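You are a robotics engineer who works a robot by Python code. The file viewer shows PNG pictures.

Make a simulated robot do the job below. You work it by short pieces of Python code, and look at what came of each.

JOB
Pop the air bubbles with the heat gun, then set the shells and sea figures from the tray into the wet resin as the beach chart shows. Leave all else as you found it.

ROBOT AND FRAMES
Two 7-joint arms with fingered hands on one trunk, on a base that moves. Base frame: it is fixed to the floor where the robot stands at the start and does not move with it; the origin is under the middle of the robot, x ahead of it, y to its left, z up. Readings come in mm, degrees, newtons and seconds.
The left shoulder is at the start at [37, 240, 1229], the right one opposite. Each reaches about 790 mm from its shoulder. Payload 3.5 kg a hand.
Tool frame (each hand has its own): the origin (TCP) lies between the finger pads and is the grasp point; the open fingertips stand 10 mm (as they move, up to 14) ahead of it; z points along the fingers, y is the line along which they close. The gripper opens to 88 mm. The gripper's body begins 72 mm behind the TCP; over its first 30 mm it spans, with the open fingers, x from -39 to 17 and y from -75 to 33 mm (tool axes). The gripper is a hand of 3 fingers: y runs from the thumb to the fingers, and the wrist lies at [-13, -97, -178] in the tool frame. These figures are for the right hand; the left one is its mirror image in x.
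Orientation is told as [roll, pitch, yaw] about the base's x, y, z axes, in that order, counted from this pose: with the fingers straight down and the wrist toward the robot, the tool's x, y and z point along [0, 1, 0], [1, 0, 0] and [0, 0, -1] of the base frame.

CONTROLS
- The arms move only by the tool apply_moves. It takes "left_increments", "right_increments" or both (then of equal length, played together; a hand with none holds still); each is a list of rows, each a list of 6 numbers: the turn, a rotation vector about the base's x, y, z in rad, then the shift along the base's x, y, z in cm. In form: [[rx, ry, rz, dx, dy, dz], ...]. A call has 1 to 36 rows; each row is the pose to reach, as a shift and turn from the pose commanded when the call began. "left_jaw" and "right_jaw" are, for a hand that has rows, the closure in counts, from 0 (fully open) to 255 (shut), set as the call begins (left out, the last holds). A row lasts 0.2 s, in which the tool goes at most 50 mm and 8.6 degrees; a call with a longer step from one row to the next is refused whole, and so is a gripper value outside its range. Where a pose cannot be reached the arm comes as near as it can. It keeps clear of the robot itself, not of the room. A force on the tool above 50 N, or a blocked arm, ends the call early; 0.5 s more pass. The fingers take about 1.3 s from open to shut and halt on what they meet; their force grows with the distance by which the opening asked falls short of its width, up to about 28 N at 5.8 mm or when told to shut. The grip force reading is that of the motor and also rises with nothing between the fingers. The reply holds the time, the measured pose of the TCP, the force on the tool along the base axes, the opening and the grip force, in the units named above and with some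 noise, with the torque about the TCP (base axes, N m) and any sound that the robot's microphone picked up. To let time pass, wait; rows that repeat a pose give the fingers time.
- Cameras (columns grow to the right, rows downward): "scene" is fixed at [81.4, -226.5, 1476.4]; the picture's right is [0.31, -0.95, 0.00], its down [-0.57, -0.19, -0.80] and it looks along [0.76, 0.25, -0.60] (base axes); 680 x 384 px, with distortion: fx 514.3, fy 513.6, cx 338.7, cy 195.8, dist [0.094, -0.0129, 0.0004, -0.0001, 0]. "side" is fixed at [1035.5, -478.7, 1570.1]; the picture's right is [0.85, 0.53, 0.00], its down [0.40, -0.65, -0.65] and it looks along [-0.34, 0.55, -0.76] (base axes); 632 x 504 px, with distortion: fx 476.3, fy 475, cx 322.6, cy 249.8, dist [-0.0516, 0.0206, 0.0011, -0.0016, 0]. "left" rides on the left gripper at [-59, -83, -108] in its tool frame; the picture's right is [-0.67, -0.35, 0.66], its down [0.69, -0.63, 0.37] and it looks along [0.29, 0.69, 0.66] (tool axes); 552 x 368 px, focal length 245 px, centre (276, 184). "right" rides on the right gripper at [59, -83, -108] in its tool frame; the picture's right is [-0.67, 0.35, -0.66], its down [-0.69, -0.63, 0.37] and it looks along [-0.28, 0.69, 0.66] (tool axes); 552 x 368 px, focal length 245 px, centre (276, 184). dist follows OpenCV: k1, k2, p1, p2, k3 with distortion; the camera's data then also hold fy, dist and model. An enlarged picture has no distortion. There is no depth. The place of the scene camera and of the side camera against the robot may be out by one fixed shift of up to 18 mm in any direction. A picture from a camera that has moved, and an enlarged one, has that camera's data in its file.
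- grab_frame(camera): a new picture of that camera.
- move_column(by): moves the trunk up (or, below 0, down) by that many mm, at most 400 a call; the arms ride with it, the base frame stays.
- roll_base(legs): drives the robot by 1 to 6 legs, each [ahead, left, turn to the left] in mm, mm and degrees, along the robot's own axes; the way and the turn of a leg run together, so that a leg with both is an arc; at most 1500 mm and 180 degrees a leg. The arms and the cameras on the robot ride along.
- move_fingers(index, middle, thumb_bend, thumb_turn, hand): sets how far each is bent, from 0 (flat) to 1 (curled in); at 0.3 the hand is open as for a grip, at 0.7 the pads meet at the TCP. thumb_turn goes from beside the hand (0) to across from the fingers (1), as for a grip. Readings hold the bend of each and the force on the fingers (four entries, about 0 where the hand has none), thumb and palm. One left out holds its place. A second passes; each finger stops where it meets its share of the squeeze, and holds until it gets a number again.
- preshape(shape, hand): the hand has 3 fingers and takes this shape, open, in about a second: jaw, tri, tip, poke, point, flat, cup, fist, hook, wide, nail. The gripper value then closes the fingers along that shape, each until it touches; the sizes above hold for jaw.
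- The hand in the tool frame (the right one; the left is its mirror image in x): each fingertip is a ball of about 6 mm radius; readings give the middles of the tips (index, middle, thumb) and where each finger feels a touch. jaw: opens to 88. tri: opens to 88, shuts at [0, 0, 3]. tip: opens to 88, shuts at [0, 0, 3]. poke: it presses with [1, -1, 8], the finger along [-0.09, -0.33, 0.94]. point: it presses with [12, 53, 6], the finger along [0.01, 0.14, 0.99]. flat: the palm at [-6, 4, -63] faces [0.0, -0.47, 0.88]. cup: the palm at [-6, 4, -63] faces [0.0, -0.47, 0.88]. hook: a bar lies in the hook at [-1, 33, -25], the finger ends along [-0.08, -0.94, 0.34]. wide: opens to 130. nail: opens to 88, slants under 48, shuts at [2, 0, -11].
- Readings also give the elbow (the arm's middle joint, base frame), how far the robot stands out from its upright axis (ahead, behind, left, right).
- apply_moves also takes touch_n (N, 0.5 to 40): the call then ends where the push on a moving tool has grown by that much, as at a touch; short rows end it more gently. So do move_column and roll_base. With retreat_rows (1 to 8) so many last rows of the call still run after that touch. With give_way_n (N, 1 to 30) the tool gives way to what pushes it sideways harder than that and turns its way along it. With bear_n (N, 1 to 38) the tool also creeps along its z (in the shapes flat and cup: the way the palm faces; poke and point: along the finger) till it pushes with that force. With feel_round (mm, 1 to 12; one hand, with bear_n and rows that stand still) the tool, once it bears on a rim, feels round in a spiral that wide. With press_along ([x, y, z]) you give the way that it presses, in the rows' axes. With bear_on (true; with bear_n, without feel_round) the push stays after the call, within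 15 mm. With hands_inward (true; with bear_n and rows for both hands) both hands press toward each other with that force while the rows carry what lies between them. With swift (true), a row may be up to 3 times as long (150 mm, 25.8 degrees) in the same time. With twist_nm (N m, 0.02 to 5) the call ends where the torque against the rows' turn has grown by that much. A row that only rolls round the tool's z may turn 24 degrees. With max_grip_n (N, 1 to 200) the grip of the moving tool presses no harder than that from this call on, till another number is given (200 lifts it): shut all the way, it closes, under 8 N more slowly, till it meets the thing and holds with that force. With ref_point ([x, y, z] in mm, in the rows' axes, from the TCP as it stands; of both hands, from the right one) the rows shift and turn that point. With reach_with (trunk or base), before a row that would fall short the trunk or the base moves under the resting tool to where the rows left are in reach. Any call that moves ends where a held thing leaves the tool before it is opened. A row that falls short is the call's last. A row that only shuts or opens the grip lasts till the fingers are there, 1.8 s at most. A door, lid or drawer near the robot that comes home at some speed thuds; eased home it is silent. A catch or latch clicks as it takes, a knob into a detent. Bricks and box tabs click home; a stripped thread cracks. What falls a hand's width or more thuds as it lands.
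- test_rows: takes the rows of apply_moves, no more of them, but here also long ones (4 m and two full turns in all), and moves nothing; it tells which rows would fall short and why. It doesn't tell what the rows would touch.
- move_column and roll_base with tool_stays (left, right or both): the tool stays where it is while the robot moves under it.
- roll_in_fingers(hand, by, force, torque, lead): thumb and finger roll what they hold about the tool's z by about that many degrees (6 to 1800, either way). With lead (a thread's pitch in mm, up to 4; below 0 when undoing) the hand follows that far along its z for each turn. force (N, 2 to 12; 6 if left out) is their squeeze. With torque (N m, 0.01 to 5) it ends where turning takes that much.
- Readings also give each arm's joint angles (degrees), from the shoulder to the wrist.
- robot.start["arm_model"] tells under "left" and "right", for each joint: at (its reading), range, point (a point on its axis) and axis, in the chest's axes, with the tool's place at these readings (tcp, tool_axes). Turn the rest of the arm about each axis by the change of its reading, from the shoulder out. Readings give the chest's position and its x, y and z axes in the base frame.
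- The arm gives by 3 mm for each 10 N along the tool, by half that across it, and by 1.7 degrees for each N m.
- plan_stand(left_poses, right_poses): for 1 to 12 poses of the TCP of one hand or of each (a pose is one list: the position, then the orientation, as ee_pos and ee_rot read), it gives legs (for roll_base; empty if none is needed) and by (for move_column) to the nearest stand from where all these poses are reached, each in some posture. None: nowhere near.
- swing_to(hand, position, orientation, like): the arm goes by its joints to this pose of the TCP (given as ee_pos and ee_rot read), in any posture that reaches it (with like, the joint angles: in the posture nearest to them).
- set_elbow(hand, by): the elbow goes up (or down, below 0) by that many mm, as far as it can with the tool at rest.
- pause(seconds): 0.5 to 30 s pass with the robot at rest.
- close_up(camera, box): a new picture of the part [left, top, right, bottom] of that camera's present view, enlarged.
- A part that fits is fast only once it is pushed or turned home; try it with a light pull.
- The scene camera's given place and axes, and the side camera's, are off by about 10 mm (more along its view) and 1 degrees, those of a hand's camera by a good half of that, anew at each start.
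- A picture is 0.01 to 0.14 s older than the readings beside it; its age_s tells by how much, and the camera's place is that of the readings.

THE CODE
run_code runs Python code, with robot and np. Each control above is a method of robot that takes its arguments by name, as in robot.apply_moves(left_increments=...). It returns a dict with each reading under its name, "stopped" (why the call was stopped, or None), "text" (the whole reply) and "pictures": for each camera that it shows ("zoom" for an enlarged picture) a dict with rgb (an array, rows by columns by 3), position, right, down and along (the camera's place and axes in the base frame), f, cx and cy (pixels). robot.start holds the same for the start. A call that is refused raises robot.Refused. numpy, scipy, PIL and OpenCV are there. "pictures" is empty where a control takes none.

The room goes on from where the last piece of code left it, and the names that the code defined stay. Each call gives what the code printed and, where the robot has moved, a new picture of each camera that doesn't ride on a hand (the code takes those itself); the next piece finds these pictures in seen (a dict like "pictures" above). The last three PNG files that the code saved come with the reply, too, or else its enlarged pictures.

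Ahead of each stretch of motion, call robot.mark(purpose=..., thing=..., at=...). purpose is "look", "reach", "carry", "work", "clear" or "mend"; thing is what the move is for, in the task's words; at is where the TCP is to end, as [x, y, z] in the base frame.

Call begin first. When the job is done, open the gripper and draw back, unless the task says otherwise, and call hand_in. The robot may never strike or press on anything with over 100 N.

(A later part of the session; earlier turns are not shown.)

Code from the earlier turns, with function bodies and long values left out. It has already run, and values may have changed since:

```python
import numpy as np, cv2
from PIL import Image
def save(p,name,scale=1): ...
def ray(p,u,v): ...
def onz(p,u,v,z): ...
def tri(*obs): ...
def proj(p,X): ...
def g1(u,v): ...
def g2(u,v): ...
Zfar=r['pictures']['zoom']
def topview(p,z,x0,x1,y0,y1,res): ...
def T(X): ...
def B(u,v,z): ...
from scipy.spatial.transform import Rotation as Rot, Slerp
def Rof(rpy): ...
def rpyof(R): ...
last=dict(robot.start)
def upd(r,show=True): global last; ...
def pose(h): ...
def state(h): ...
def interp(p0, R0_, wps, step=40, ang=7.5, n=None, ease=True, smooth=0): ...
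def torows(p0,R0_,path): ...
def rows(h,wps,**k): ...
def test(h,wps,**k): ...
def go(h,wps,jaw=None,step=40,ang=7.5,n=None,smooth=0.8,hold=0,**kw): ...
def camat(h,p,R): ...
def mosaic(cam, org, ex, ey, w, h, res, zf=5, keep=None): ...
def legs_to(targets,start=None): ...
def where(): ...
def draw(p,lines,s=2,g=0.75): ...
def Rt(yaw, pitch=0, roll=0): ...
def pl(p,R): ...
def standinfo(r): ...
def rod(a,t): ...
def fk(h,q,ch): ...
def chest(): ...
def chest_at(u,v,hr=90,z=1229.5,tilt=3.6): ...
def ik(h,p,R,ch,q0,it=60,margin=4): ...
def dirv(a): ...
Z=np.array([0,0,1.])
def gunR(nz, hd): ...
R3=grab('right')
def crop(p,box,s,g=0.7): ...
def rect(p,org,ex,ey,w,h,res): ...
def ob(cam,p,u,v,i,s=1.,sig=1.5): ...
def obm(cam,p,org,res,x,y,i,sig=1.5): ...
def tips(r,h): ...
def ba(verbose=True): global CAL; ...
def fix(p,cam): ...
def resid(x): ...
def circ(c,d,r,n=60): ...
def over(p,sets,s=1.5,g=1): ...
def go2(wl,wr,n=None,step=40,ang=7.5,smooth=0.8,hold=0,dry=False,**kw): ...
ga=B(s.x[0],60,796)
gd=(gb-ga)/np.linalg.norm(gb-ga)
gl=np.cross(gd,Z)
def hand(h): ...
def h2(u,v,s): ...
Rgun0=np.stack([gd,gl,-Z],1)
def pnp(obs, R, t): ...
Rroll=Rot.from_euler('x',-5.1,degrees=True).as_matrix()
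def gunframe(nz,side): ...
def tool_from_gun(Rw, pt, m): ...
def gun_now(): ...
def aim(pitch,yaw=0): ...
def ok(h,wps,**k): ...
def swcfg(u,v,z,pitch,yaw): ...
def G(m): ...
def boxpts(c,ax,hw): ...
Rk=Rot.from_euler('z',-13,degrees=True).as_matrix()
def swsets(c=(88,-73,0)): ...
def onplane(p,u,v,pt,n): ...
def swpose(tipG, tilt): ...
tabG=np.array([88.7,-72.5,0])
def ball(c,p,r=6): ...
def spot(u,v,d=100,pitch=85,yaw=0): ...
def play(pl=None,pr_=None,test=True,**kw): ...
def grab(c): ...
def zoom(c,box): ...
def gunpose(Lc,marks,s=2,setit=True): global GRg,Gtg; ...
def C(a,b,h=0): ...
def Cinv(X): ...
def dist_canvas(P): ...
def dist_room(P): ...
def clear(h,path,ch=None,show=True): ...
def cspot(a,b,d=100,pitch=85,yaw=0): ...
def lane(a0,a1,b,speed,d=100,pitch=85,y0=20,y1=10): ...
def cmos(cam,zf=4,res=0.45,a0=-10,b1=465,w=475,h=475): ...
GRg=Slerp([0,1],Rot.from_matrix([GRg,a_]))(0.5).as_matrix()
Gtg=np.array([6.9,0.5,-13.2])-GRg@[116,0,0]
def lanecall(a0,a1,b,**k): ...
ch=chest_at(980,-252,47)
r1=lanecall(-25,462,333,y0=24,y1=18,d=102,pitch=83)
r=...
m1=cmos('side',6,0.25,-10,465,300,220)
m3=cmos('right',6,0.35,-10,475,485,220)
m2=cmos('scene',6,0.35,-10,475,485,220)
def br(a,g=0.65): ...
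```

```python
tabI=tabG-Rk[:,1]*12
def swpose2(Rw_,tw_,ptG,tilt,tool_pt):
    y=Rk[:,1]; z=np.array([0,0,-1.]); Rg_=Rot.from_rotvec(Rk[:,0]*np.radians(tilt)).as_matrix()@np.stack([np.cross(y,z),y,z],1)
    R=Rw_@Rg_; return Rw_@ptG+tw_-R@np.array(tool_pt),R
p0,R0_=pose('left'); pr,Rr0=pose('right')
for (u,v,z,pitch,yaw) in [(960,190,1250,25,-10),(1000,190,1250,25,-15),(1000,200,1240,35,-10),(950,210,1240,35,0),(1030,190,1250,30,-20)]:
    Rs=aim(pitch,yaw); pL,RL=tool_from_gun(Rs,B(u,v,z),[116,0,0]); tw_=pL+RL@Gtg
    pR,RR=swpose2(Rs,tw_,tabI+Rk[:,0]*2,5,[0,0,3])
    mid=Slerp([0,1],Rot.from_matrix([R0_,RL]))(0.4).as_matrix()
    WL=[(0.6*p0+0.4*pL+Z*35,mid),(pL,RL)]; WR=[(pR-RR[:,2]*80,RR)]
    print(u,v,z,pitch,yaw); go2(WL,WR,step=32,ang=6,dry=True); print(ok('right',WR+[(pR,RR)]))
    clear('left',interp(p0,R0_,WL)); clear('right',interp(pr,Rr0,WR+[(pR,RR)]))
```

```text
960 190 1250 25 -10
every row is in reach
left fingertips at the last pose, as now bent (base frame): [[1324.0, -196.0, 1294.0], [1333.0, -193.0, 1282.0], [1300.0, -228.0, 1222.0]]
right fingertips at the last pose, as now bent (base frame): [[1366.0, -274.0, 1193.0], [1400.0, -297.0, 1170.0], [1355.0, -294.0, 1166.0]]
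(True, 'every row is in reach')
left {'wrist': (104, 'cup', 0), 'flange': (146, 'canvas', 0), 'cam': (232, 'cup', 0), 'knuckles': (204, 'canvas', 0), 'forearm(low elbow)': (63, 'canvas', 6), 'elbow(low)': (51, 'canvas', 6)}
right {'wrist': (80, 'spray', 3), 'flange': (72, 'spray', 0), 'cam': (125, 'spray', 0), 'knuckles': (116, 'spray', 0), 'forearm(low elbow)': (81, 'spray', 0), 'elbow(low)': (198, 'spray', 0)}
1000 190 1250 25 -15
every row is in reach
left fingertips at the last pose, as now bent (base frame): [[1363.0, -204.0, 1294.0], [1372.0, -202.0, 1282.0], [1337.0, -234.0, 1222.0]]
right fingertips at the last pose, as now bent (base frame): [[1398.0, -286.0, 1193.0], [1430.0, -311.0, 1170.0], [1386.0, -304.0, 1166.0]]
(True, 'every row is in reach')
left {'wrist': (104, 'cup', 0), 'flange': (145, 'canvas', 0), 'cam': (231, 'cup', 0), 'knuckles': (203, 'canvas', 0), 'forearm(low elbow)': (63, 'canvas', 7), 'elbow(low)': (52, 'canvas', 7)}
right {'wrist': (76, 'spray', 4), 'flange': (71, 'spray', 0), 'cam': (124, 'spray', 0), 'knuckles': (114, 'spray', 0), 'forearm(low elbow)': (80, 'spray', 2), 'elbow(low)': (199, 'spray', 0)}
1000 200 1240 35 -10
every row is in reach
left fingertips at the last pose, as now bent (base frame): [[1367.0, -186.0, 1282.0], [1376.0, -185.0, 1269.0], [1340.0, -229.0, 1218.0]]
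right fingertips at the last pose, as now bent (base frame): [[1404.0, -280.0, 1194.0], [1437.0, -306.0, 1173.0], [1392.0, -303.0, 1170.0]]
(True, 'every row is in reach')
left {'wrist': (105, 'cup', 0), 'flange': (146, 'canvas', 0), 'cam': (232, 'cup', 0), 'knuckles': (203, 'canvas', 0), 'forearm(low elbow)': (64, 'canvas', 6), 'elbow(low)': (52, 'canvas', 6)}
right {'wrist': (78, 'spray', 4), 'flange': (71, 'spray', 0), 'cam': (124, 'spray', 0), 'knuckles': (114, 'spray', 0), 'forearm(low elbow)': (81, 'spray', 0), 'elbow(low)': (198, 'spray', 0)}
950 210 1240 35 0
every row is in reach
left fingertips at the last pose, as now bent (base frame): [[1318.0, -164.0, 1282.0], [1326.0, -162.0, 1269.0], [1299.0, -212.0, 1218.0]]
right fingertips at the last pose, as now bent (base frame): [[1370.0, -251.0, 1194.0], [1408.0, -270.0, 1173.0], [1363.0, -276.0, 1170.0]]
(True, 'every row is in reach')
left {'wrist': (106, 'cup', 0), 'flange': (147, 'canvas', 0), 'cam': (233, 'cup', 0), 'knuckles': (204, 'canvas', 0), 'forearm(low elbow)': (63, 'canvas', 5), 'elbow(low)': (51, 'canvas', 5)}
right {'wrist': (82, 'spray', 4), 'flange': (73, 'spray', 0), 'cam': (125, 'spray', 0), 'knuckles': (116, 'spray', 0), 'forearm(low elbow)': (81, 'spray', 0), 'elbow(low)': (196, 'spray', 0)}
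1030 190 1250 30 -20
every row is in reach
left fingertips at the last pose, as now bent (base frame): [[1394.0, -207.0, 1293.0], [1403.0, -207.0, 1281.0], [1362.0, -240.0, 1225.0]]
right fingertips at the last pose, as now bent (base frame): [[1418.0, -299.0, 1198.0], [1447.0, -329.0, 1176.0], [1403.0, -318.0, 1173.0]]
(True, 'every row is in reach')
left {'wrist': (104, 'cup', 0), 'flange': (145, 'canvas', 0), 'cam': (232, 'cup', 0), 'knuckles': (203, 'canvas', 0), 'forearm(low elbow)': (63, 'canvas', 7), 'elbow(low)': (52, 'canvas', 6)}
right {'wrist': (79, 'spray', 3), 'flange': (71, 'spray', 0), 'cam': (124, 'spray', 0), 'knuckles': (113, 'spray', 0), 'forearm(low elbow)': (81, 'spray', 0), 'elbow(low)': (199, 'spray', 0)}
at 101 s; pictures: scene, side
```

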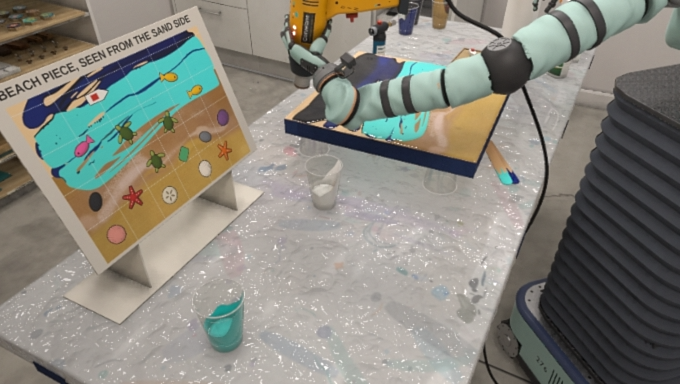

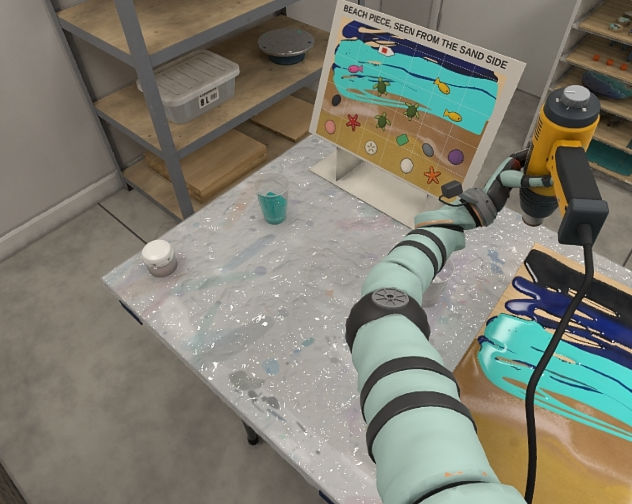

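```python
Rs=aim(30,-10); pL,RL=tool_from_gun(Rs,B(985,205,1250),[116,0,0]); tw_=pL+RL@Gtg
pR,RR=swpose2(Rs,tw_,tabI+Rk[:,0]*2,5,[0,0,3])
WL=[tool_from_gun(aim(70,12),B(790,325,1200),[116,0,0]),(pL,RL)]; WR=[(pR-RR[:,2]*80,RR)]
clear('left',interp(p0,R0_,WL)); clear('right',interp(pr,Rr0,WR))
robot.mark(purpose='carry',thing='heat gun (right hand to its switch)',at=[float(x) for x in pL])
r=go2(WL,WR,step=32,ang=6,smooth=1.5,right_jaw=218); hand('left'); hand('right')
L13=grab('left'); R13=grab('right'); save(L13,'l.png',2); save(R13,'r.png',2)
```

```text
left {'wrist': (107, 'cup', 0), 'flange': (147, 'canvas', 0), 'cam': (234, 'cup', 0), 'knuckles': (203, 'canvas', 0), 'forearm(low elbow)': (63, 'canvas', 4), 'elbow(low)': (51, 'canvas', 4)}
right {'wrist': (79, 'spray', 4), 'flange': (72, 'spray', 0), 'cam': (125, 'spray', 0), 'knuckles': (115, 'spray', 0), 'forearm(low elbow)': (81, 'spray', 0), 'elbow(low)': (198, 'spray', 0)}
t 106.1 stopped None
left {'ee_pos': [1337.3, -195.1, 1257.5], 'ee_rot': [-112.2, -52.1, 54.8], 'wrist_force': [-0.1, 0.4, -8.1], 'torque': [0.45, -0.18, -0.04], 'width': 72.2, 'grasp_force': 27.7, 'joint angles': [-10.1, 64.1, 12.3, 119.5, 8.7, 57.8, 97.0], 'elbow': [948.8, -218.9, 1098.6]}
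right {'ee_pos': [1387.8, -279.6, 1186.2], 'ee_rot': [95.2, -46.8, 62.6], 'wrist_force': [-0.5, -0.3, 0.3], 'torque': [0.0, -0.02, 0.0], 'width': 13.0, 'grasp_force': 0.0, 'joint angles': [35.5, -2.1, -37.9, 97.8, 127.7, -35.0, -19.3], 'elbow': [1528.8, -667.2, 975.5]}
{'ee_pos': [1337.3, -195.1, 1257.5], 'wrist_force': [-0.1, 0.4, -8.1], 'mean force': [4.01, -1.76, 6.87], 'torque': [0.45, -0.18, -0.04], 'width': 72.2, 'grasp_force': 27.7, 'bend': [0.36, 0.42, 0.36, 0.98], 'finger forces': [14.1, 12.5, 0.0, 0.1, 36.5, 0.1], 'fingertips': [[-3.4, 40.5, 3.2], [10.5, 35.5, 5.2], [-0.2, -39.4, 2.6]], 'touch': [[-6.6, 35.0, -22.2], [10.2, 33.8, 3.7], [-1.1, -35.9, -16.6]]}
{'ee_pos': [1387.8, -279.6, 1186.2], 'wrist_force': [-0.5, -0.3, 0.3], 'mean force': [-0.15, 0.04, 0.17], 'torque': [0.0, -0.02, 0.0], 'width': 13.0, 'grasp_force': 0.0, 'bend': [0.64, 0.93, 0.64, 1.0], 'finger forces': [0.0, 0.0, 0.1, 0.0, 0.1, 0.1], 'fingertips': [[0.4, 12.1, 3.1], [-6.8, -3.2, -39.7], [-0.3, -12.8, 1.9]], 'touch': [[0.4, 14.9, 2.5], None, None]}
at 107 s; pictures: scene, side, l.png, r.png
```

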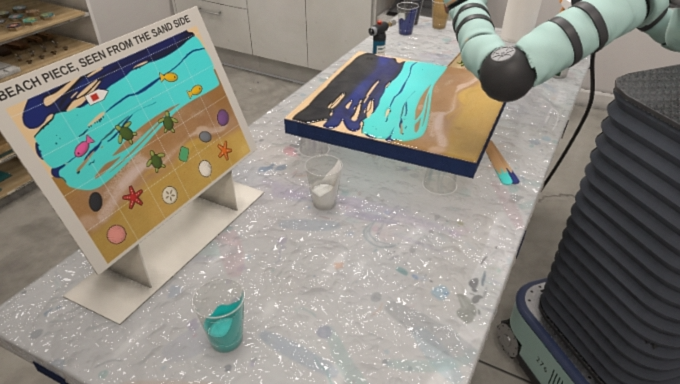

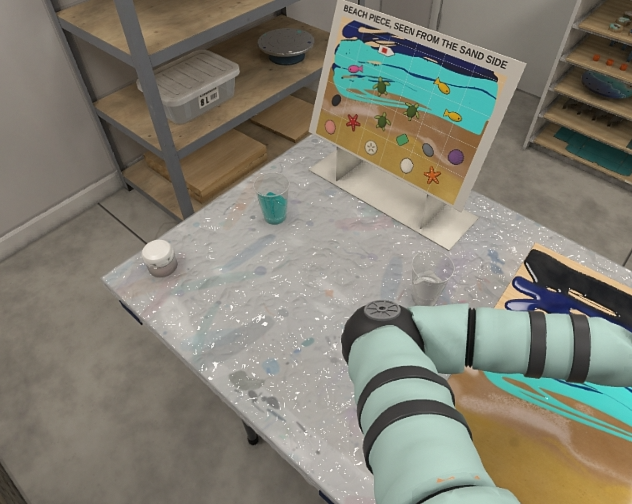

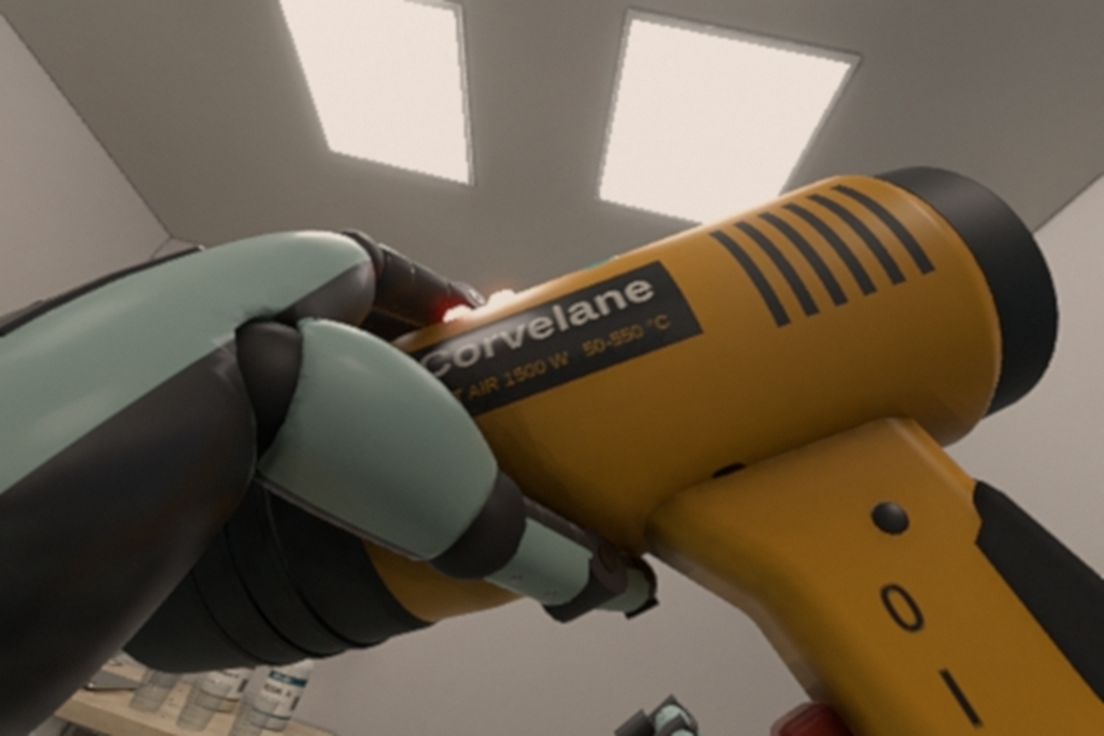

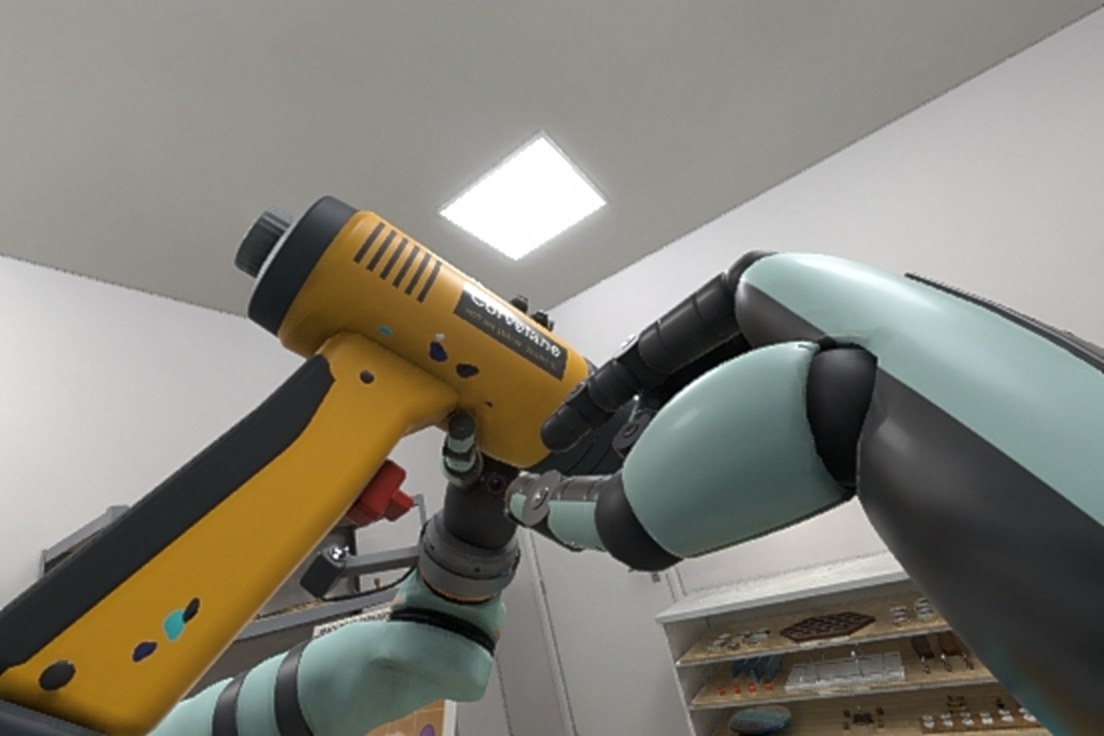

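```python
Rw,tw=gunpose(L13,[('scr',(891,518)),('O',(902,607)),('I',(960,697)),('lab1',(661,261)),('lab2',(703,333)),('v1a',(785,324)),('v1b',(714,232)),('v6a',(928,270)),('v6b',(839,187))])
ZR=zoom('right',[140,170,290,280]); Image.fromarray(over(ZR,swsets(tabI)+[(G([49.6,-51.2,18.2]),(255,0,0))],2,0.6)).save('a.png')
ZL=zoom('left',[290,260,460,368]); Image.fromarray(over(ZL,swsets(tabI),2,0.6)).save('b.png')
```

```text
err 0.46 gun in tool [-7.5 28.6  8.5] [-94.5 -13.1  43. ] axis116 [  6.2  -0.5 -13.2]
at 107 s; pictures: a.png, b.png
```

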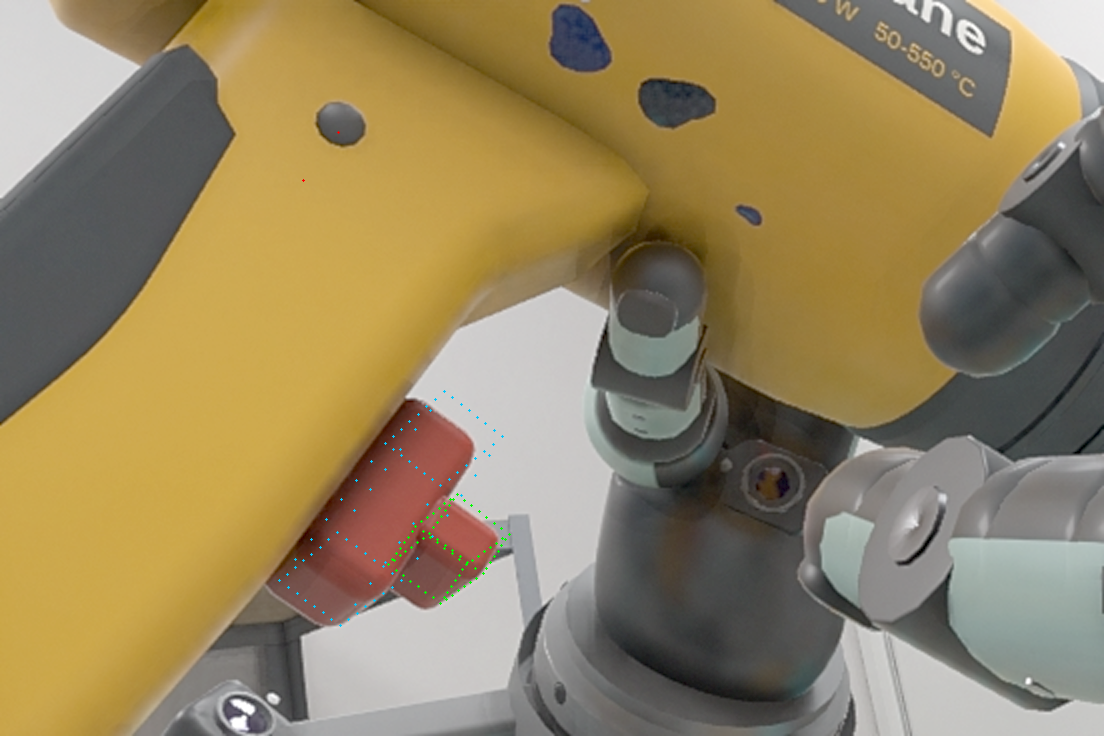

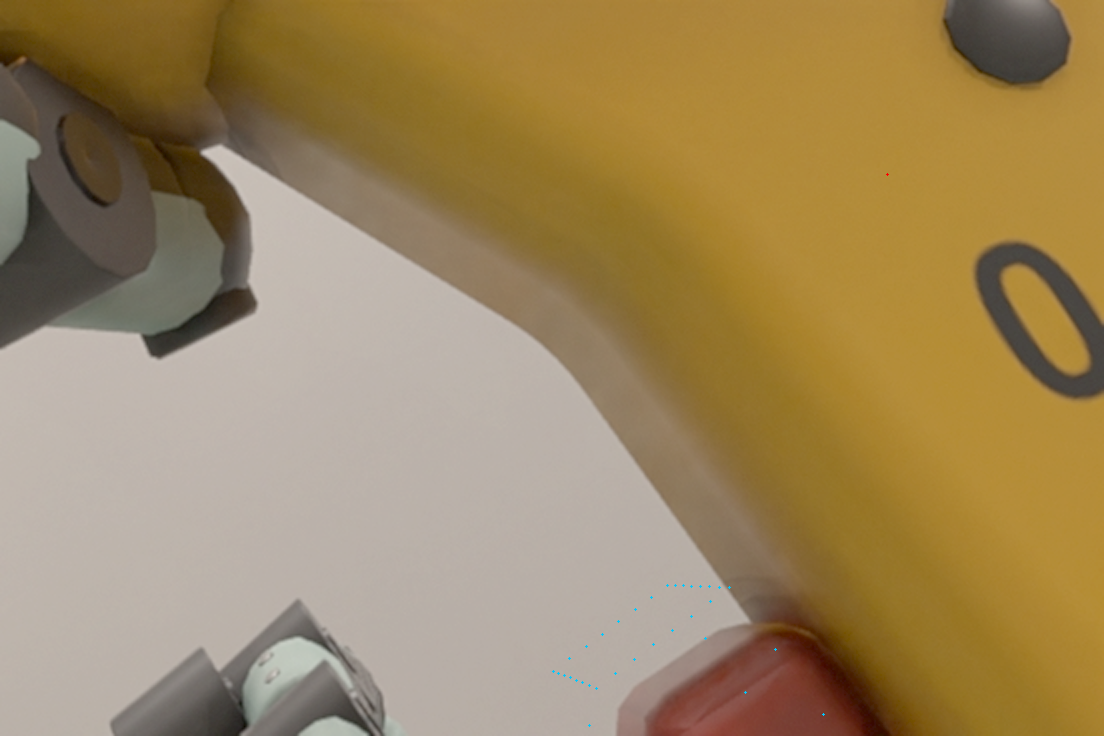

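```python
tabI=tabG-Rk[:,1]*13.7-Rk[:,0]*0.7
pR,RR=swpose2(Rw,tw,tabI+Rk[:,0]*2.5+np.array([0,0,1.]),5,[0,-0.3,2.5])
pr,Rr0=pose('right'); P=interp(pr,Rr0,[(pR-RR[:,2]*35,RR),(pR,RR)],step=16,ang=5); clear('right',P)
robot.mark(purpose='reach',thing='heat gun switch',at=[float(x) for x in pR])
r=play(None,P); hand('right')
Rw,tw=gun_now(); sx,sy=Rw@Rk[:,0],Rw@Rk[:,1]
ZR=zoom('right',[190,160,350,290]); Image.fromarray(over(ZR,swsets(tabI),2,0.6)).save('a.png')
if r and max(last['right_finger forces'])<1.5:
    pr,Rr0=pose('right'); robot.mark(purpose='work',thing='heat gun switch',at=[float(x) for x in pr+sy*18.5])
    r=play(None,[(pr+sy*b,Rr0) for b in (3,7,11,15,18.5)]); hand('right')
    ZL=zoom('left',[200,120,520,368]); Image.fromarray(over(ZL,swsets(tabG),2,0.6)).save('b.png')
```

```text
right {'wrist': (179, 'spray', 0), 'flange': (239, 'spray', 0), 'cam': (303, 'spray', 0), 'knuckles': (285, 'canvas', 0), 'forearm(low elbow)': (175, 'spray', 0), 'elbow(low)': (225, 'spray', 6)}
t 108.3 stopped None
right {'ee_pos': [1312.8, -249.4, 1192.8], 'ee_rot': [90.3, -45.6, 61.9], 'wrist_force': [0.5, 0.3, -1.0], 'torque': [-0.03, 0.01, 0.0], 'width': 13.0, 'grasp_force': 0.0, 'joint angles': [45.4, -2.6, -53.1, 98.1, 117.9, -8.1, -23.3], 'elbow': [1546.5, -632.2, 1005.7]}
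['chest position: [1242.0, -639.5, 1224.2]']
{'ee_pos': [1312.8, -249.4, 1192.8], 'wrist_force': [0.5, 0.3, -1.0], 'mean force': [-0.15, 0.04, 0.17], 'torque': [-0.03, 0.01, 0.0], 'width': 13.0, 'grasp_force': 0.0, 'bend': [0.64, 0.93, 0.64, 1.0], 'finger forces': [0.4, 0.0, 0.0, 0.0, 0.6, 0.0], 'fingertips': [[0.4, 12.1, 3.1], [-6.8, -3.2, -39.7], [-0.3, -12.8, 1.9]], 'touch': [[4.3, 21.9, -15.9], None, [5.5, -11.9, 3.5]]}
t 109.8 stopped None
right {'ee_pos': [1317.8, -238.1, 1203.7], 'ee_rot': [90.1, -45.6, 61.9], 'wrist_force': [0.8, -0.4, -2.7], 'torque': [0.01, -0.01, -0.01], 'width': 10.7, 'grasp_force': 6.0, 'joint angles': [49.4, -2.6, -52.5, 95.9, 124.3, -6.9, -27.3], 'elbow': [1553.1, -616.8, 1020.0]}
['chest position: [1241.8, -639.5, 1224.1]', 'heard: click, click']
{'ee_pos': [1317.8, -238.1, 1203.7], 'wrist_force': [0.8, -0.4, -2.7], 'mean force': [-0.15, 0.04, 0.17], 'torque': [0.01, -0.01, -0.01], 'width': 10.7, 'grasp_force': 6.0, 'bend': [0.71, 0.96, 0.65, 1.0], 'finger forces': [5.8, 0.0, 0.1, 0.0, 6.3, 0.0], 'fingertips': [[1.1, 5.7, 2.4], [-8.3, -3.1, -43.6], [1.0, -8.9, 2.2]], 'touch': [[0.9, 2.6, 2.0], None, [1.5, -5.0, 2.2]]}
at 110 s; pictures: scene, side, a.png, b.png
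```

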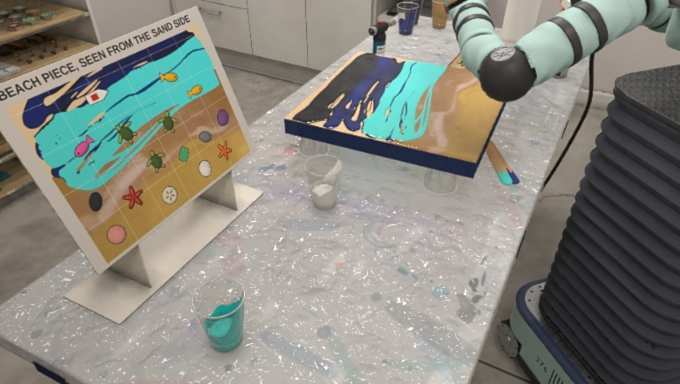

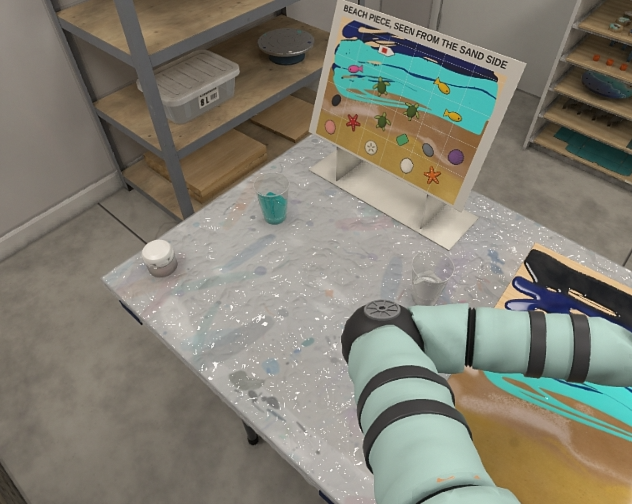

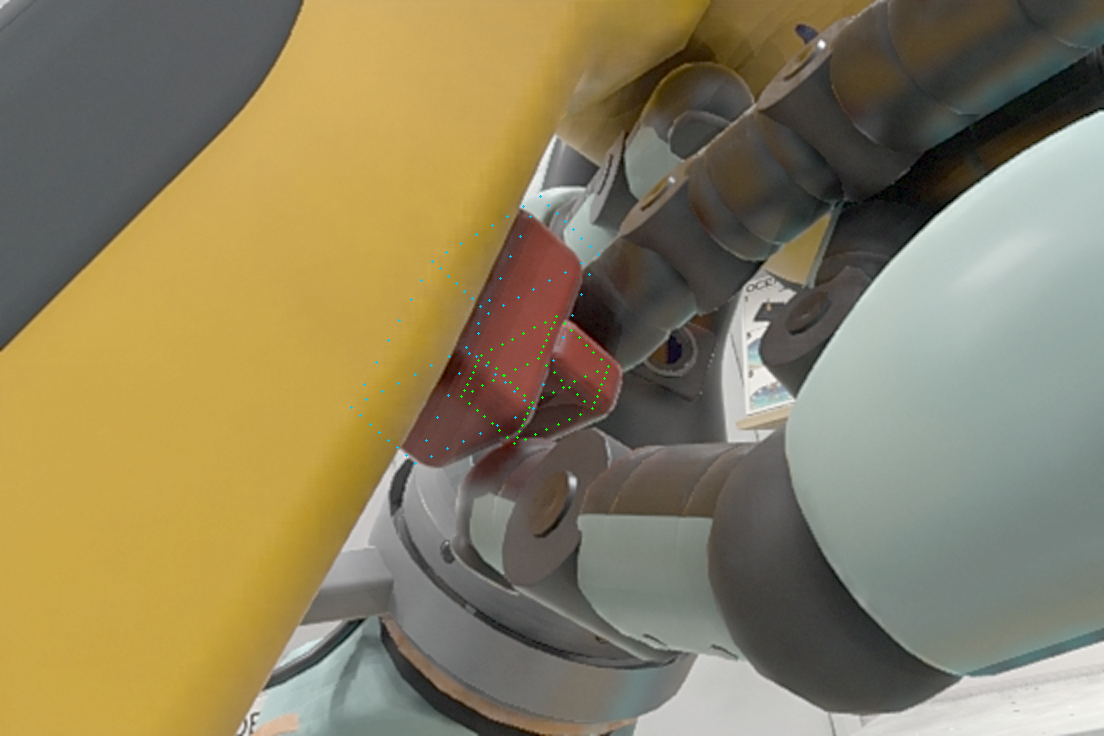

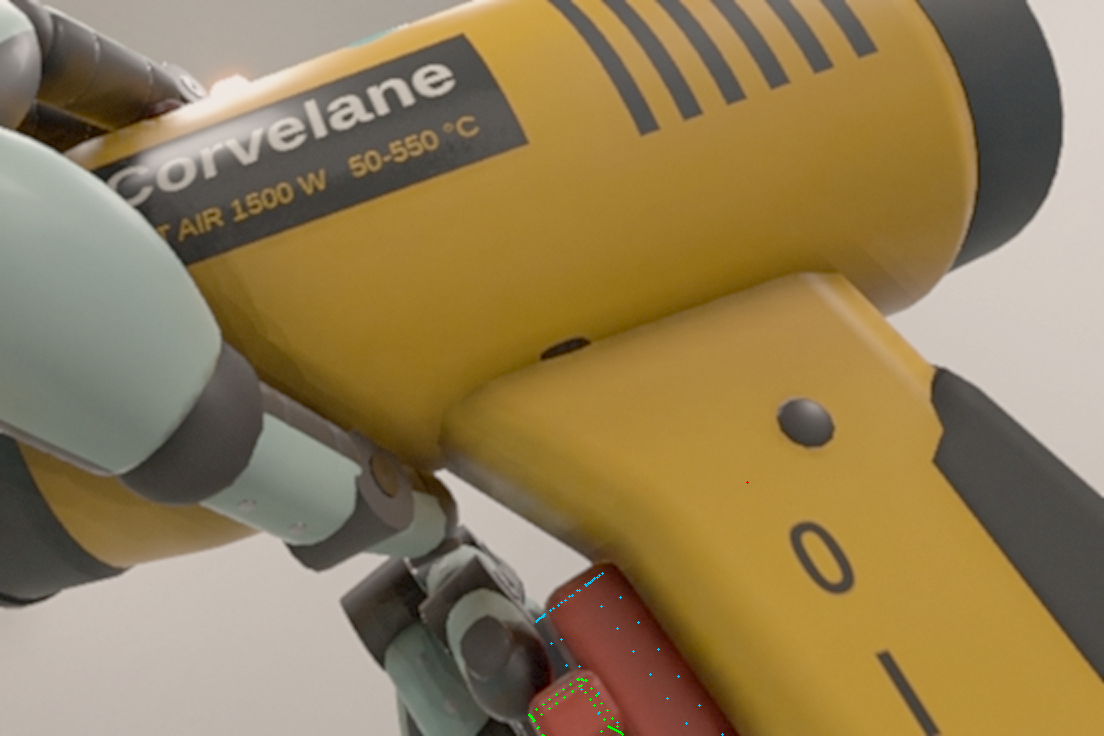

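```python
Zfc=fix(Zfar,'scene'); R3c=fix(R3,'right')
print('spray top',T(tri((Zfc,805/1.5,5/1.5),(R3c,*h2(697,352,2.4)))[0]),'collar',T(tri((Zfc,829/1.5,92/1.5),(R3c,*h2(648,478,2.4)))[0]),'rear',T(tri((Zfc,878/1.5,45/1.5),(R3c,*h2(722,510,2.4)))[0]))
print('navy top',T(tri((Zfc,665/1.5,225/1.5),(R3c,*h2(325,515,2.4)))[0]))
print('roll foot',[T(onz(R3c,*h2(*uv,2.4),759)) for uv in [(514,240),(530,280),(578,303),(520,215)]],[T(onz(Zfc,u/1.5,v/1.5,759)) for u,v in [(575,147),(630,171),(690,160)]])
print('gloves',[T(onz(R3c,*h2(*uv,2.4),759)) for uv in [(540,428),(590,470)]],T(onz(Zfc,725/1.5,232/1.5,759)))
def rob(a,l,z,stand=None):
    x,y,h=stand or last['robot x, y, heading']; h=np.radians(h); return np.array([x+a*np.cos(h)-l*np.sin(h),y+a*np.sin(h)+l*np.cos(h),z])
def robR(yaw,pitch=0,roll=0): return Rof((roll,pitch,last['robot x, y, heading'][2]+yaw))
Rlie=Rgun0@Rroll
def lay(roll_left,pitch,yaw=0):
    # gun frame: as it lay, but with the handle dropped by roll_left and the nozzle by pitch
    return Rot.from_euler('z',yaw,degrees=True).as_matrix()@Rot.from_rotvec(-gl*np.radians(pitch)).as_matrix()@Rot.from_rotvec(-gd*np.radians(roll_left)).as_matrix()@Rlie
print(lay(80,20)[:,0],lay(80,20)[:,1])
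m116=[116,0,0]; g116=ga+gd*116
WL=[tool_from_gun(lay(75,15),B(730,170,1130),m116),tool_from_gun(lay(45,6),B(575,168,1000),m116),tool_from_gun(lay(16,4),g116+Z*90,m116),tool_from_gun(lay(3,4),g116+Z*38,m116)]
p0,R0_=pose('left'); pr,Rr0=pose('right')
PL=interp(p0,R0_,WL,step=32,ang=6,smooth=1.2); print(len(PL)); clear('left',PL)
ready=(rob(400,-370,1115),robR(-35,-25)); PR=interp(pr,Rr0,[(pr-Rr0[:,2]*70-sy*2,Rr0),ready],step=36,smooth=0.6); print(len(PR)); clear('right',PR)
print(robot.test_rows(left_increments=torows(p0,R0_,[(p0,R0_)]*4+PL+[tool_from_gun(Rlie,g116,m116)]))['text'][:300]); print(robot.test_rows(right_increments=torows(pr,Rr0,PR))['text'][:300])
for p,R in PL[::3]:
    print(T(p),'foot',T(p+R@(GRg@[25,-195,0]+Gtg)),'dial',T(p+R@(GRg@[-15,0,0]+Gtg)))
```

```text
spray top [1496.5  148.7  977.5] collar [1457.5  109.2  926.8] rear [1438.4   82.2  973.1]
navy top [1348.   194.8  839.2]
roll foot [array([1680.4,  325.3,  759. ]), array([1664.4,  284. ,  759. ]), array([1702.4,  243.3,  759. ]), array([1710.7,  347. ,  759. ])] [array([1703.3,  345.5,  759. ]), array([1666.7,  283.2,  759. ]), array([1722.9,  239.7,  759. ])]
gloves [array([1560.6,  165.2,  759. ]), array([1576.7,  108.5,  759. ])] [1562.   173.4  759. ]
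[ 0.3  0.9 -0.3] [0.2 0.3 0.9]
24
left {'wrist': (131, 'cup', 23), 'flange': (118, 'table', 23), 'cam': (175, 'table', 23), 'knuckles': (79, 'canvas', 23), 'forearm(low elbow)': (62, 'canvas', 8), 'elbow(low)': (50, 'canvas', 8)}
21
right {'wrist': (192, 'spray', 2), 'flange': (227, 'spray', 5), 'cam': (248, 'spray', 20), 'knuckles': (219, 'spray', 11), 'forearm(low elbow)': (186, 'spray', 2), 'elbow(low)': (220, 'spray', 0)}
left hand would fall short: row 18, 19, 20, 21, 22 (row 18: joint 6 at its end (1 is at the shoulder); short by 30.0 mm and 5.0 degrees; another posture of the arm reaches the last pose; with reach_with the robot looks for a place from which the rows are in reach)
left fingertips at the last pose, a
right hand would fall short: row 8, 9, 10, 11, 12, 13, 14, 15, 16, 17, 18, 19, 20, 21 (row 8: joint 4 at its end (1 is at the shoulder); short by 8.0 mm and 2.0 degrees; another posture of the arm reaches the last pose; with reach_with the robot looks for a place from which the rows are in reach)
ri
[ 974.   192.7 1250.2] foot [ 929.    31.2 1122.1] dial [ 936.5   96.3 1310.1]
[ 891.2  180.4 1208.8] foot [ 843.6   32.  1066.6] dial [ 859.8   76.9 1259.8]
[ 808.4  168.1 1167.5] foot [ 757.1   34.1 1012.8] dial [ 782.8   58.8 1208.6]
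[ 728.1  158.  1122.1] foot [666.7  39.8 958.5] dial [ 707.5   44.4 1153.3]
[ 656.8  156.2 1062.1] foot [555.   56.6 906.5] dial [ 637.5   40.9 1086.9]
[ 590.   155.6 1000.1] foot [451.4  74.9 863. ] dial [ 570.5   39.1 1018.4]
[556.9 159.3 931.1] foot [381.8  89.7 836.1] dial [539.3  42.3 948.3]
[537.7 162.7 860.5] foot [340.2 101.2 818.8] dial [522.2  45.3 877. ]
at 110 s; pictures: scene, side
```

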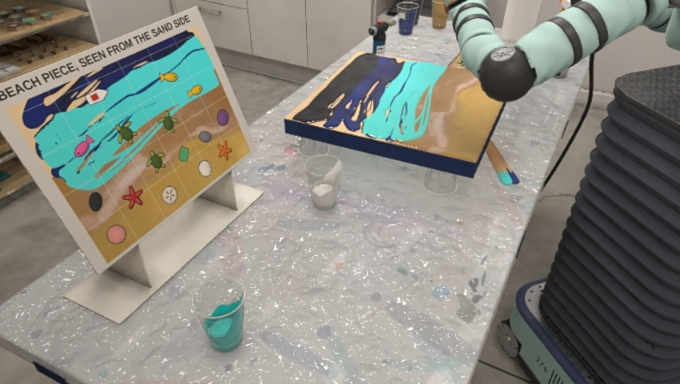

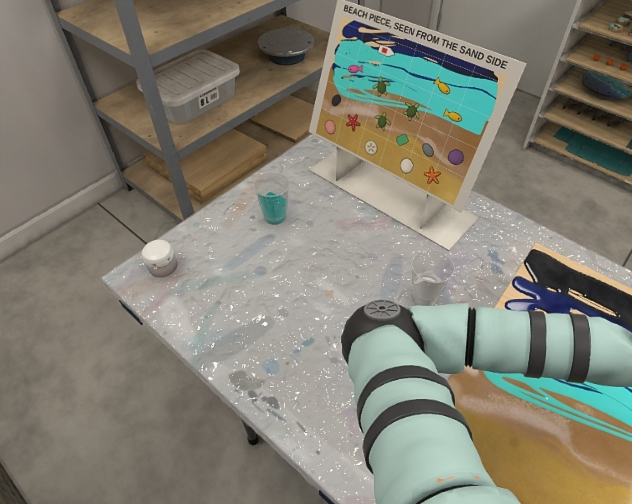

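```python
THINGS=[('navy',1348,195,30,842),('spray',1470,118,62,982),('torch',1210,600,50,930),('cup',530,435,45,855),('roll',1722,297,60,1045),('gloves',1640,110,100,850)]
def tp(h,P): 
    t=robot.test_rows(**{h+'_increments':torows(*pose(h),P)})['text']; return t.split('\n')[0][:170]
for y2,y3,pt,z2,z3 in [(0,0,6,1000,90),(15,8,0,980,80),(25,12,0,980,80),(25,15,-5,970,70),(30,15,0,960,60)]:
    WL=[tool_from_gun(lay(75,12,y2*.5),B(720,170,1110),m116),tool_from_gun(lay(42,pt,y2),B(560,175,z2),m116),tool_from_gun(lay(14,pt,y3),g116+Z*z3,m116),tool_from_gun(lay(2,1),g116+Z*30,m116)]
    PL=interp(p0,R0_,WL,step=32,ang=6,smooth=1.2); print(y2,y3,pt,len(PL),tp('left',PL+[tool_from_gun(Rlie,g116,m116)]))
for rd in [(rob(470,-330,1085),robR(-30,-20)),(rob(480,-300,1060),robR(-20,-15))]:
    m=Slerp([0,1],Rot.from_matrix([Rr0,rd[1]]))(0.4).as_matrix()
    PR=interp(pr,Rr0,[(pr-Rr0[:,2]*70-sy*2,Rr0),(rob(470,-60,1130),m),rd],step=36,smooth=0.6); print(len(PR),tp('right',PR)); clear('right',PR)
print([round(float(x)) for x in np.r_[np.array([[np.cos(.649),np.sin(.649)],[-np.sin(.649),np.cos(.649)]])@(pr[:2]-[1250,-638])]])
```

```text
0 0 6 24 left hand would fall short: row 13, 14, 15, 16, 17, 18, 19 (row 13: joint 6 at its end (1 is at the shoulder); short by 9.0 mm and 1.0 degrees; another posture of the arm
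15 8 0 25 every row is in reach
25 12 0 25 every row is in reach
25 15 -5 26 every row is in reach
30 15 0 26 every row is in reach
23 every row is in reach
right {'wrist': (201, 'spray', 5), 'flange': (189, 'spray', 10), 'cam': (233, 'spray', 22), 'knuckles': (185, 'spray', 11), 'forearm(low elbow)': (207, 'spray', 4), 'elbow(low)': (241, 'spray', 0)}
22 every row is in reach
right {'wrist': (197, 'spray', 5), 'flange': (185, 'spray', 10), 'cam': (219, 'spray', 21), 'knuckles': (182, 'spray', 11), 'forearm(low elbow)': (203, 'spray', 5), 'elbow(low)': (241, 'spray', 0)}
[296, 278]
at 110 s; pictures: scene, side
```

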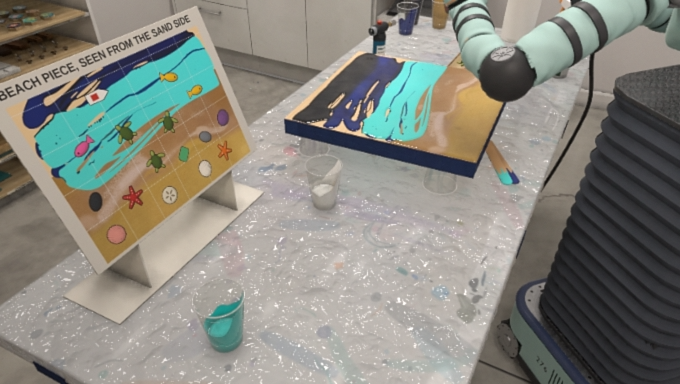

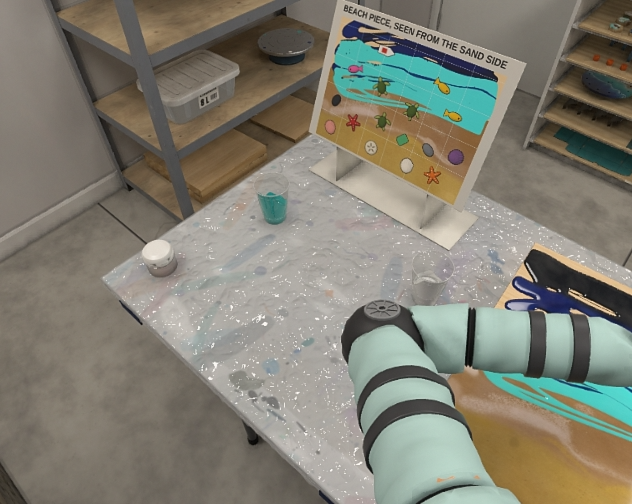

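```python
WL=[tool_from_gun(lay(75,12,10),B(720,170,1110),m116),tool_from_gun(lay(42,0,20),B(560,175,980),m116),tool_from_gun(lay(14,0,10),g116+Z*82,m116),tool_from_gun(lay(2,1),g116+Z*32,m116)]
PL=[(p0,R0_)]*5+interp(p0,R0_,WL,step=32,ang=6,smooth=1.2); clear('left',PL)
rd=(rob(480,-300,1060),robR(-20,-15)); m=Slerp([0,1],Rot.from_matrix([Rr0,rd[1]]))(0.4).as_matrix()
PR=[(pr-sy*1,Rr0),(pr-sy*2,Rr0)]+interp(pr-sy*2,Rr0,[(pr-Rr0[:,2]*70-sy*2,Rr0),(rob(470,-60,1130),m),rd],step=36,smooth=0.6)
robot.mark(purpose='carry',thing='heat gun (back to its place)',at=[float(x) for x in PL[-1][0]])
r=play(PL,PR,right_jaw=205); hand('left'); hand('right')
L14=grab('left'); save(L14,'l.png',2); save(zoom('scene',[330,130,560,384]),'b.png',1.6)
```

```text
left {'wrist': (135, 'cup', 29), 'flange': (116, 'table', 29), 'cam': (169, 'table', 29), 'knuckles': (78, 'canvas', 29), 'forearm(low elbow)': (62, 'canvas', 13), 'elbow(low)': (52, 'canvas', 13)}
t 117.5 stopped None
left {'ee_pos': [885.6, -153.1, 820.5], 'ee_rot': [-30.5, 1.7, -9.1], 'wrist_force': [0.1, -1.4, -6.7], 'torque': [0.0, -0.2, 0.48], 'width': 73.3, 'grasp_force': 28.1, 'joint angles': [-30.8, 62.1, 13.4, 45.8, -108.9, 122.8, 33.1], 'elbow': [886.2, -276.2, 1112.6]}
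right {'ee_pos': [1811.8, -584.3, 1061.7], 'ee_rot': [-0.3, -14.9, 17.1], 'wrist_force': [0.3, 0.3, 0.4], 'torque': [0.01, -0.02, -0.05], 'width': 17.1, 'grasp_force': 0.1, 'joint angles': [37.8, 65.9, -28.5, 128.9, 65.3, -112.5, 109.0], 'elbow': [1693.0, -921.5, 1141.8]}
['chest position: [1239.8, -641.9, 1227.4]']
{'ee_pos': [885.6, -153.1, 820.5], 'wrist_force': [0.1, -1.4, -6.7], 'mean force': [4.01, -1.76, 6.87], 'torque': [0.0, -0.2, 0.48], 'width': 73.3, 'grasp_force': 28.1, 'bend': [0.34, 0.42, 0.36, 0.99], 'finger forces': [22.5, 12.7, 0.0, 0.0, 31.5, 0.1], 'fingertips': [[-4.4, 42.9, 4.1], [11.6, 36.3, 5.1], [1.3, -41.1, 2.9]], 'touch': [[-5.8, 33.1, -20.3], [10.9, 33.4, 4.4], [-0.2, -36.1, -17.8]]}
{'ee_pos': [1811.8, -584.3, 1061.7], 'wrist_force': [0.3, 0.3, 0.4], 'mean force': [-0.15, 0.04, 0.17], 'torque': [0.01, -0.02, -0.05], 'width': 17.1, 'grasp_force': 0.1, 'bend': [0.62, 0.93, 0.63, 1.0], 'finger forces': [0.0, 0.0, 0.0, 0.1, 0.0, 0.0], 'fingertips': [[0.1, 13.7, 1.8], [-7.0, -2.8, -39.6], [0.2, -14.9, 3.6]], 'touch': [[0.9, 2.6, 2.0], None, [1.5, -5.0, 2.2]]}
at 118 s; pictures: scene, side, l.png, b.png
```

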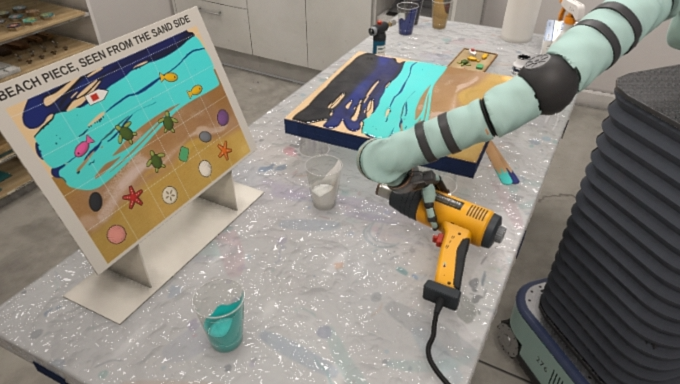

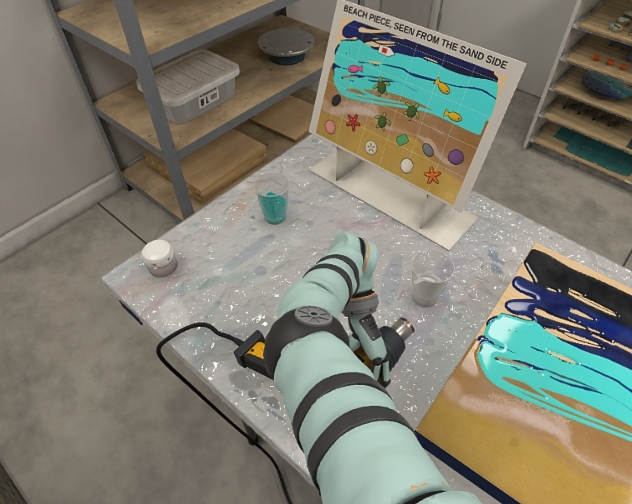

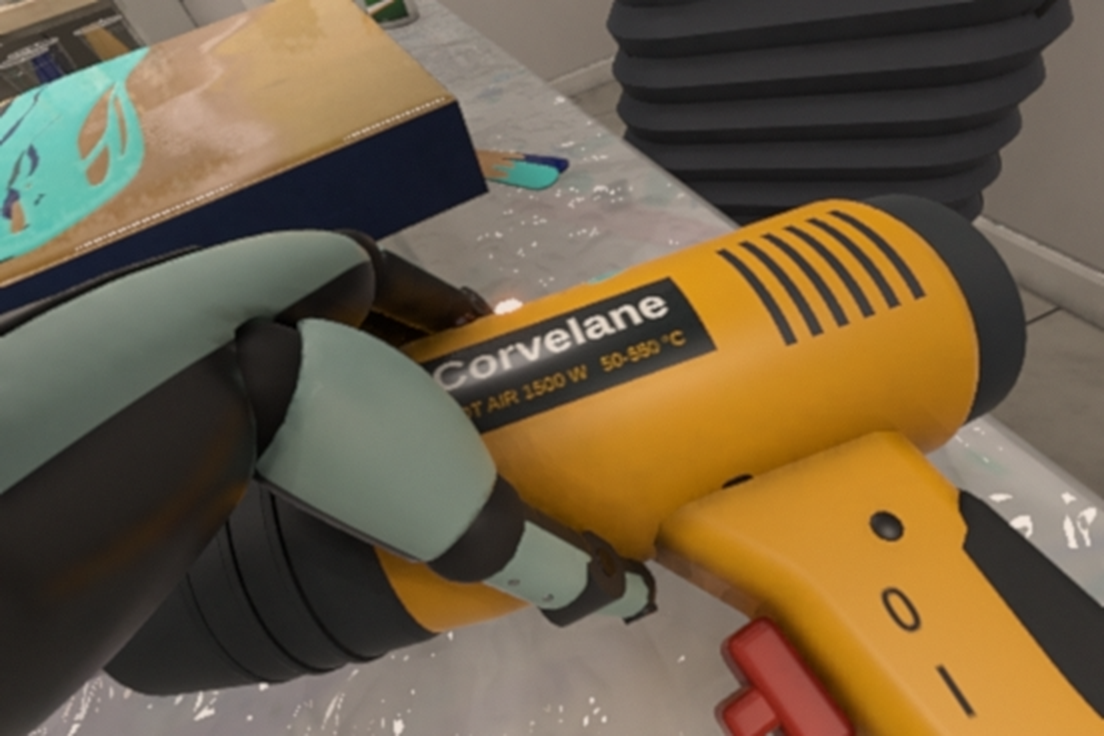

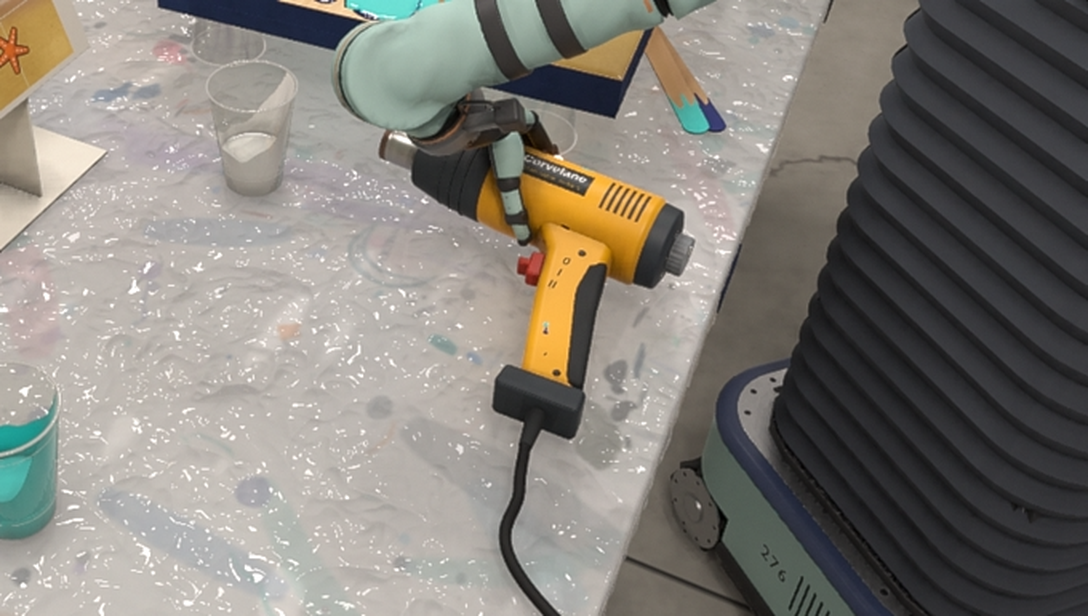

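```python
Rw,tw=gunpose(L14,[('scr',(887,527)),('O',(901,609)),('I',(954,691)),('lab1',(672,277)),('lab2',(716,348)),('v1a',(790,343)),('v1b',(722,252)),('v6a',(919,297)),('v6b',(835,213))])
print(T(Rw@m116+tw),T(g116),np.degrees(Rot.from_matrix(Rlie.T@Rw).as_rotvec()))
p0,R0_=pose('left'); a=tool_from_gun(Rlie,g116+Z*6,m116); b=tool_from_gun(Rlie,g116-Z*8,m116)
robot.mark(purpose='carry',thing='heat gun (back to its place)',at=[float(x) for x in b[0]+Z*8])
P=interp(p0,R0_,[a],step=8,ang=3,ease=False)+interp(*a,[b],step=3,ease=False)
r=play(P,touch_n=7); hand('left'); print(r['stopped'])
L15=grab('left'); save(L15,'l.png',2)
```

```text
err 0.48 gun in tool [-9.2 32.8  7. ] [-88.4  -7.6  53.8] axis116 [ 8.3  0.6 -9.7]
[537.5 171.1 824.6] [535.6 175.3 796. ] [-3.7  3.  -2.5]
t 119.9 stopped stopped in row 8 (left hand): the force on the tool changed by as much as was asked; the commanded pose now lies on the row's line, as far along as the tool got
left {'ee_pos': [883.7, -147.1, 791.9], 'ee_rot': [-33.2, 5.8, -11.8], 'wrist_force': [-0.3, -0.7, -3.1], 'torque': [0.13, -0.18, 0.49], 'width': 73.3, 'grasp_force': 27.9, 'joint angles': [-21.3, 62.2, 4.4, 36.5, -113.3, 122.2, 30.7], 'elbow': [915.9, -253.4, 1093.2]}
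['chest position: [1239.9, -641.7, 1227.4]']
{'ee_pos': [883.7, -147.1, 791.9], 'wrist_force': [-0.3, -0.7, -3.1], 'mean force': [4.01, -1.76, 6.87], 'torque': [0.13, -0.18, 0.49], 'width': 73.3, 'grasp_force': 27.9, 'bend': [0.35, 0.42, 0.36, 0.99], 'finger forces': [20.9, 12.4, 0.0, 0.0, 30.2, 0.0], 'fingertips': [[-4.4, 42.9, 4.1], [11.6, 36.3, 5.1], [1.3, -41.1, 2.9]], 'touch': [[-5.6, 32.9, -19.5], [10.4, 32.8, 4.1], [0.4, -35.7, -17.1]]}
stopped in row 8 (left hand): the force on the tool changed by as much as was asked; the commanded pose now lies on the row's line, as far along as the tool got
at 120 s; pictures: scene, side, l.png
```

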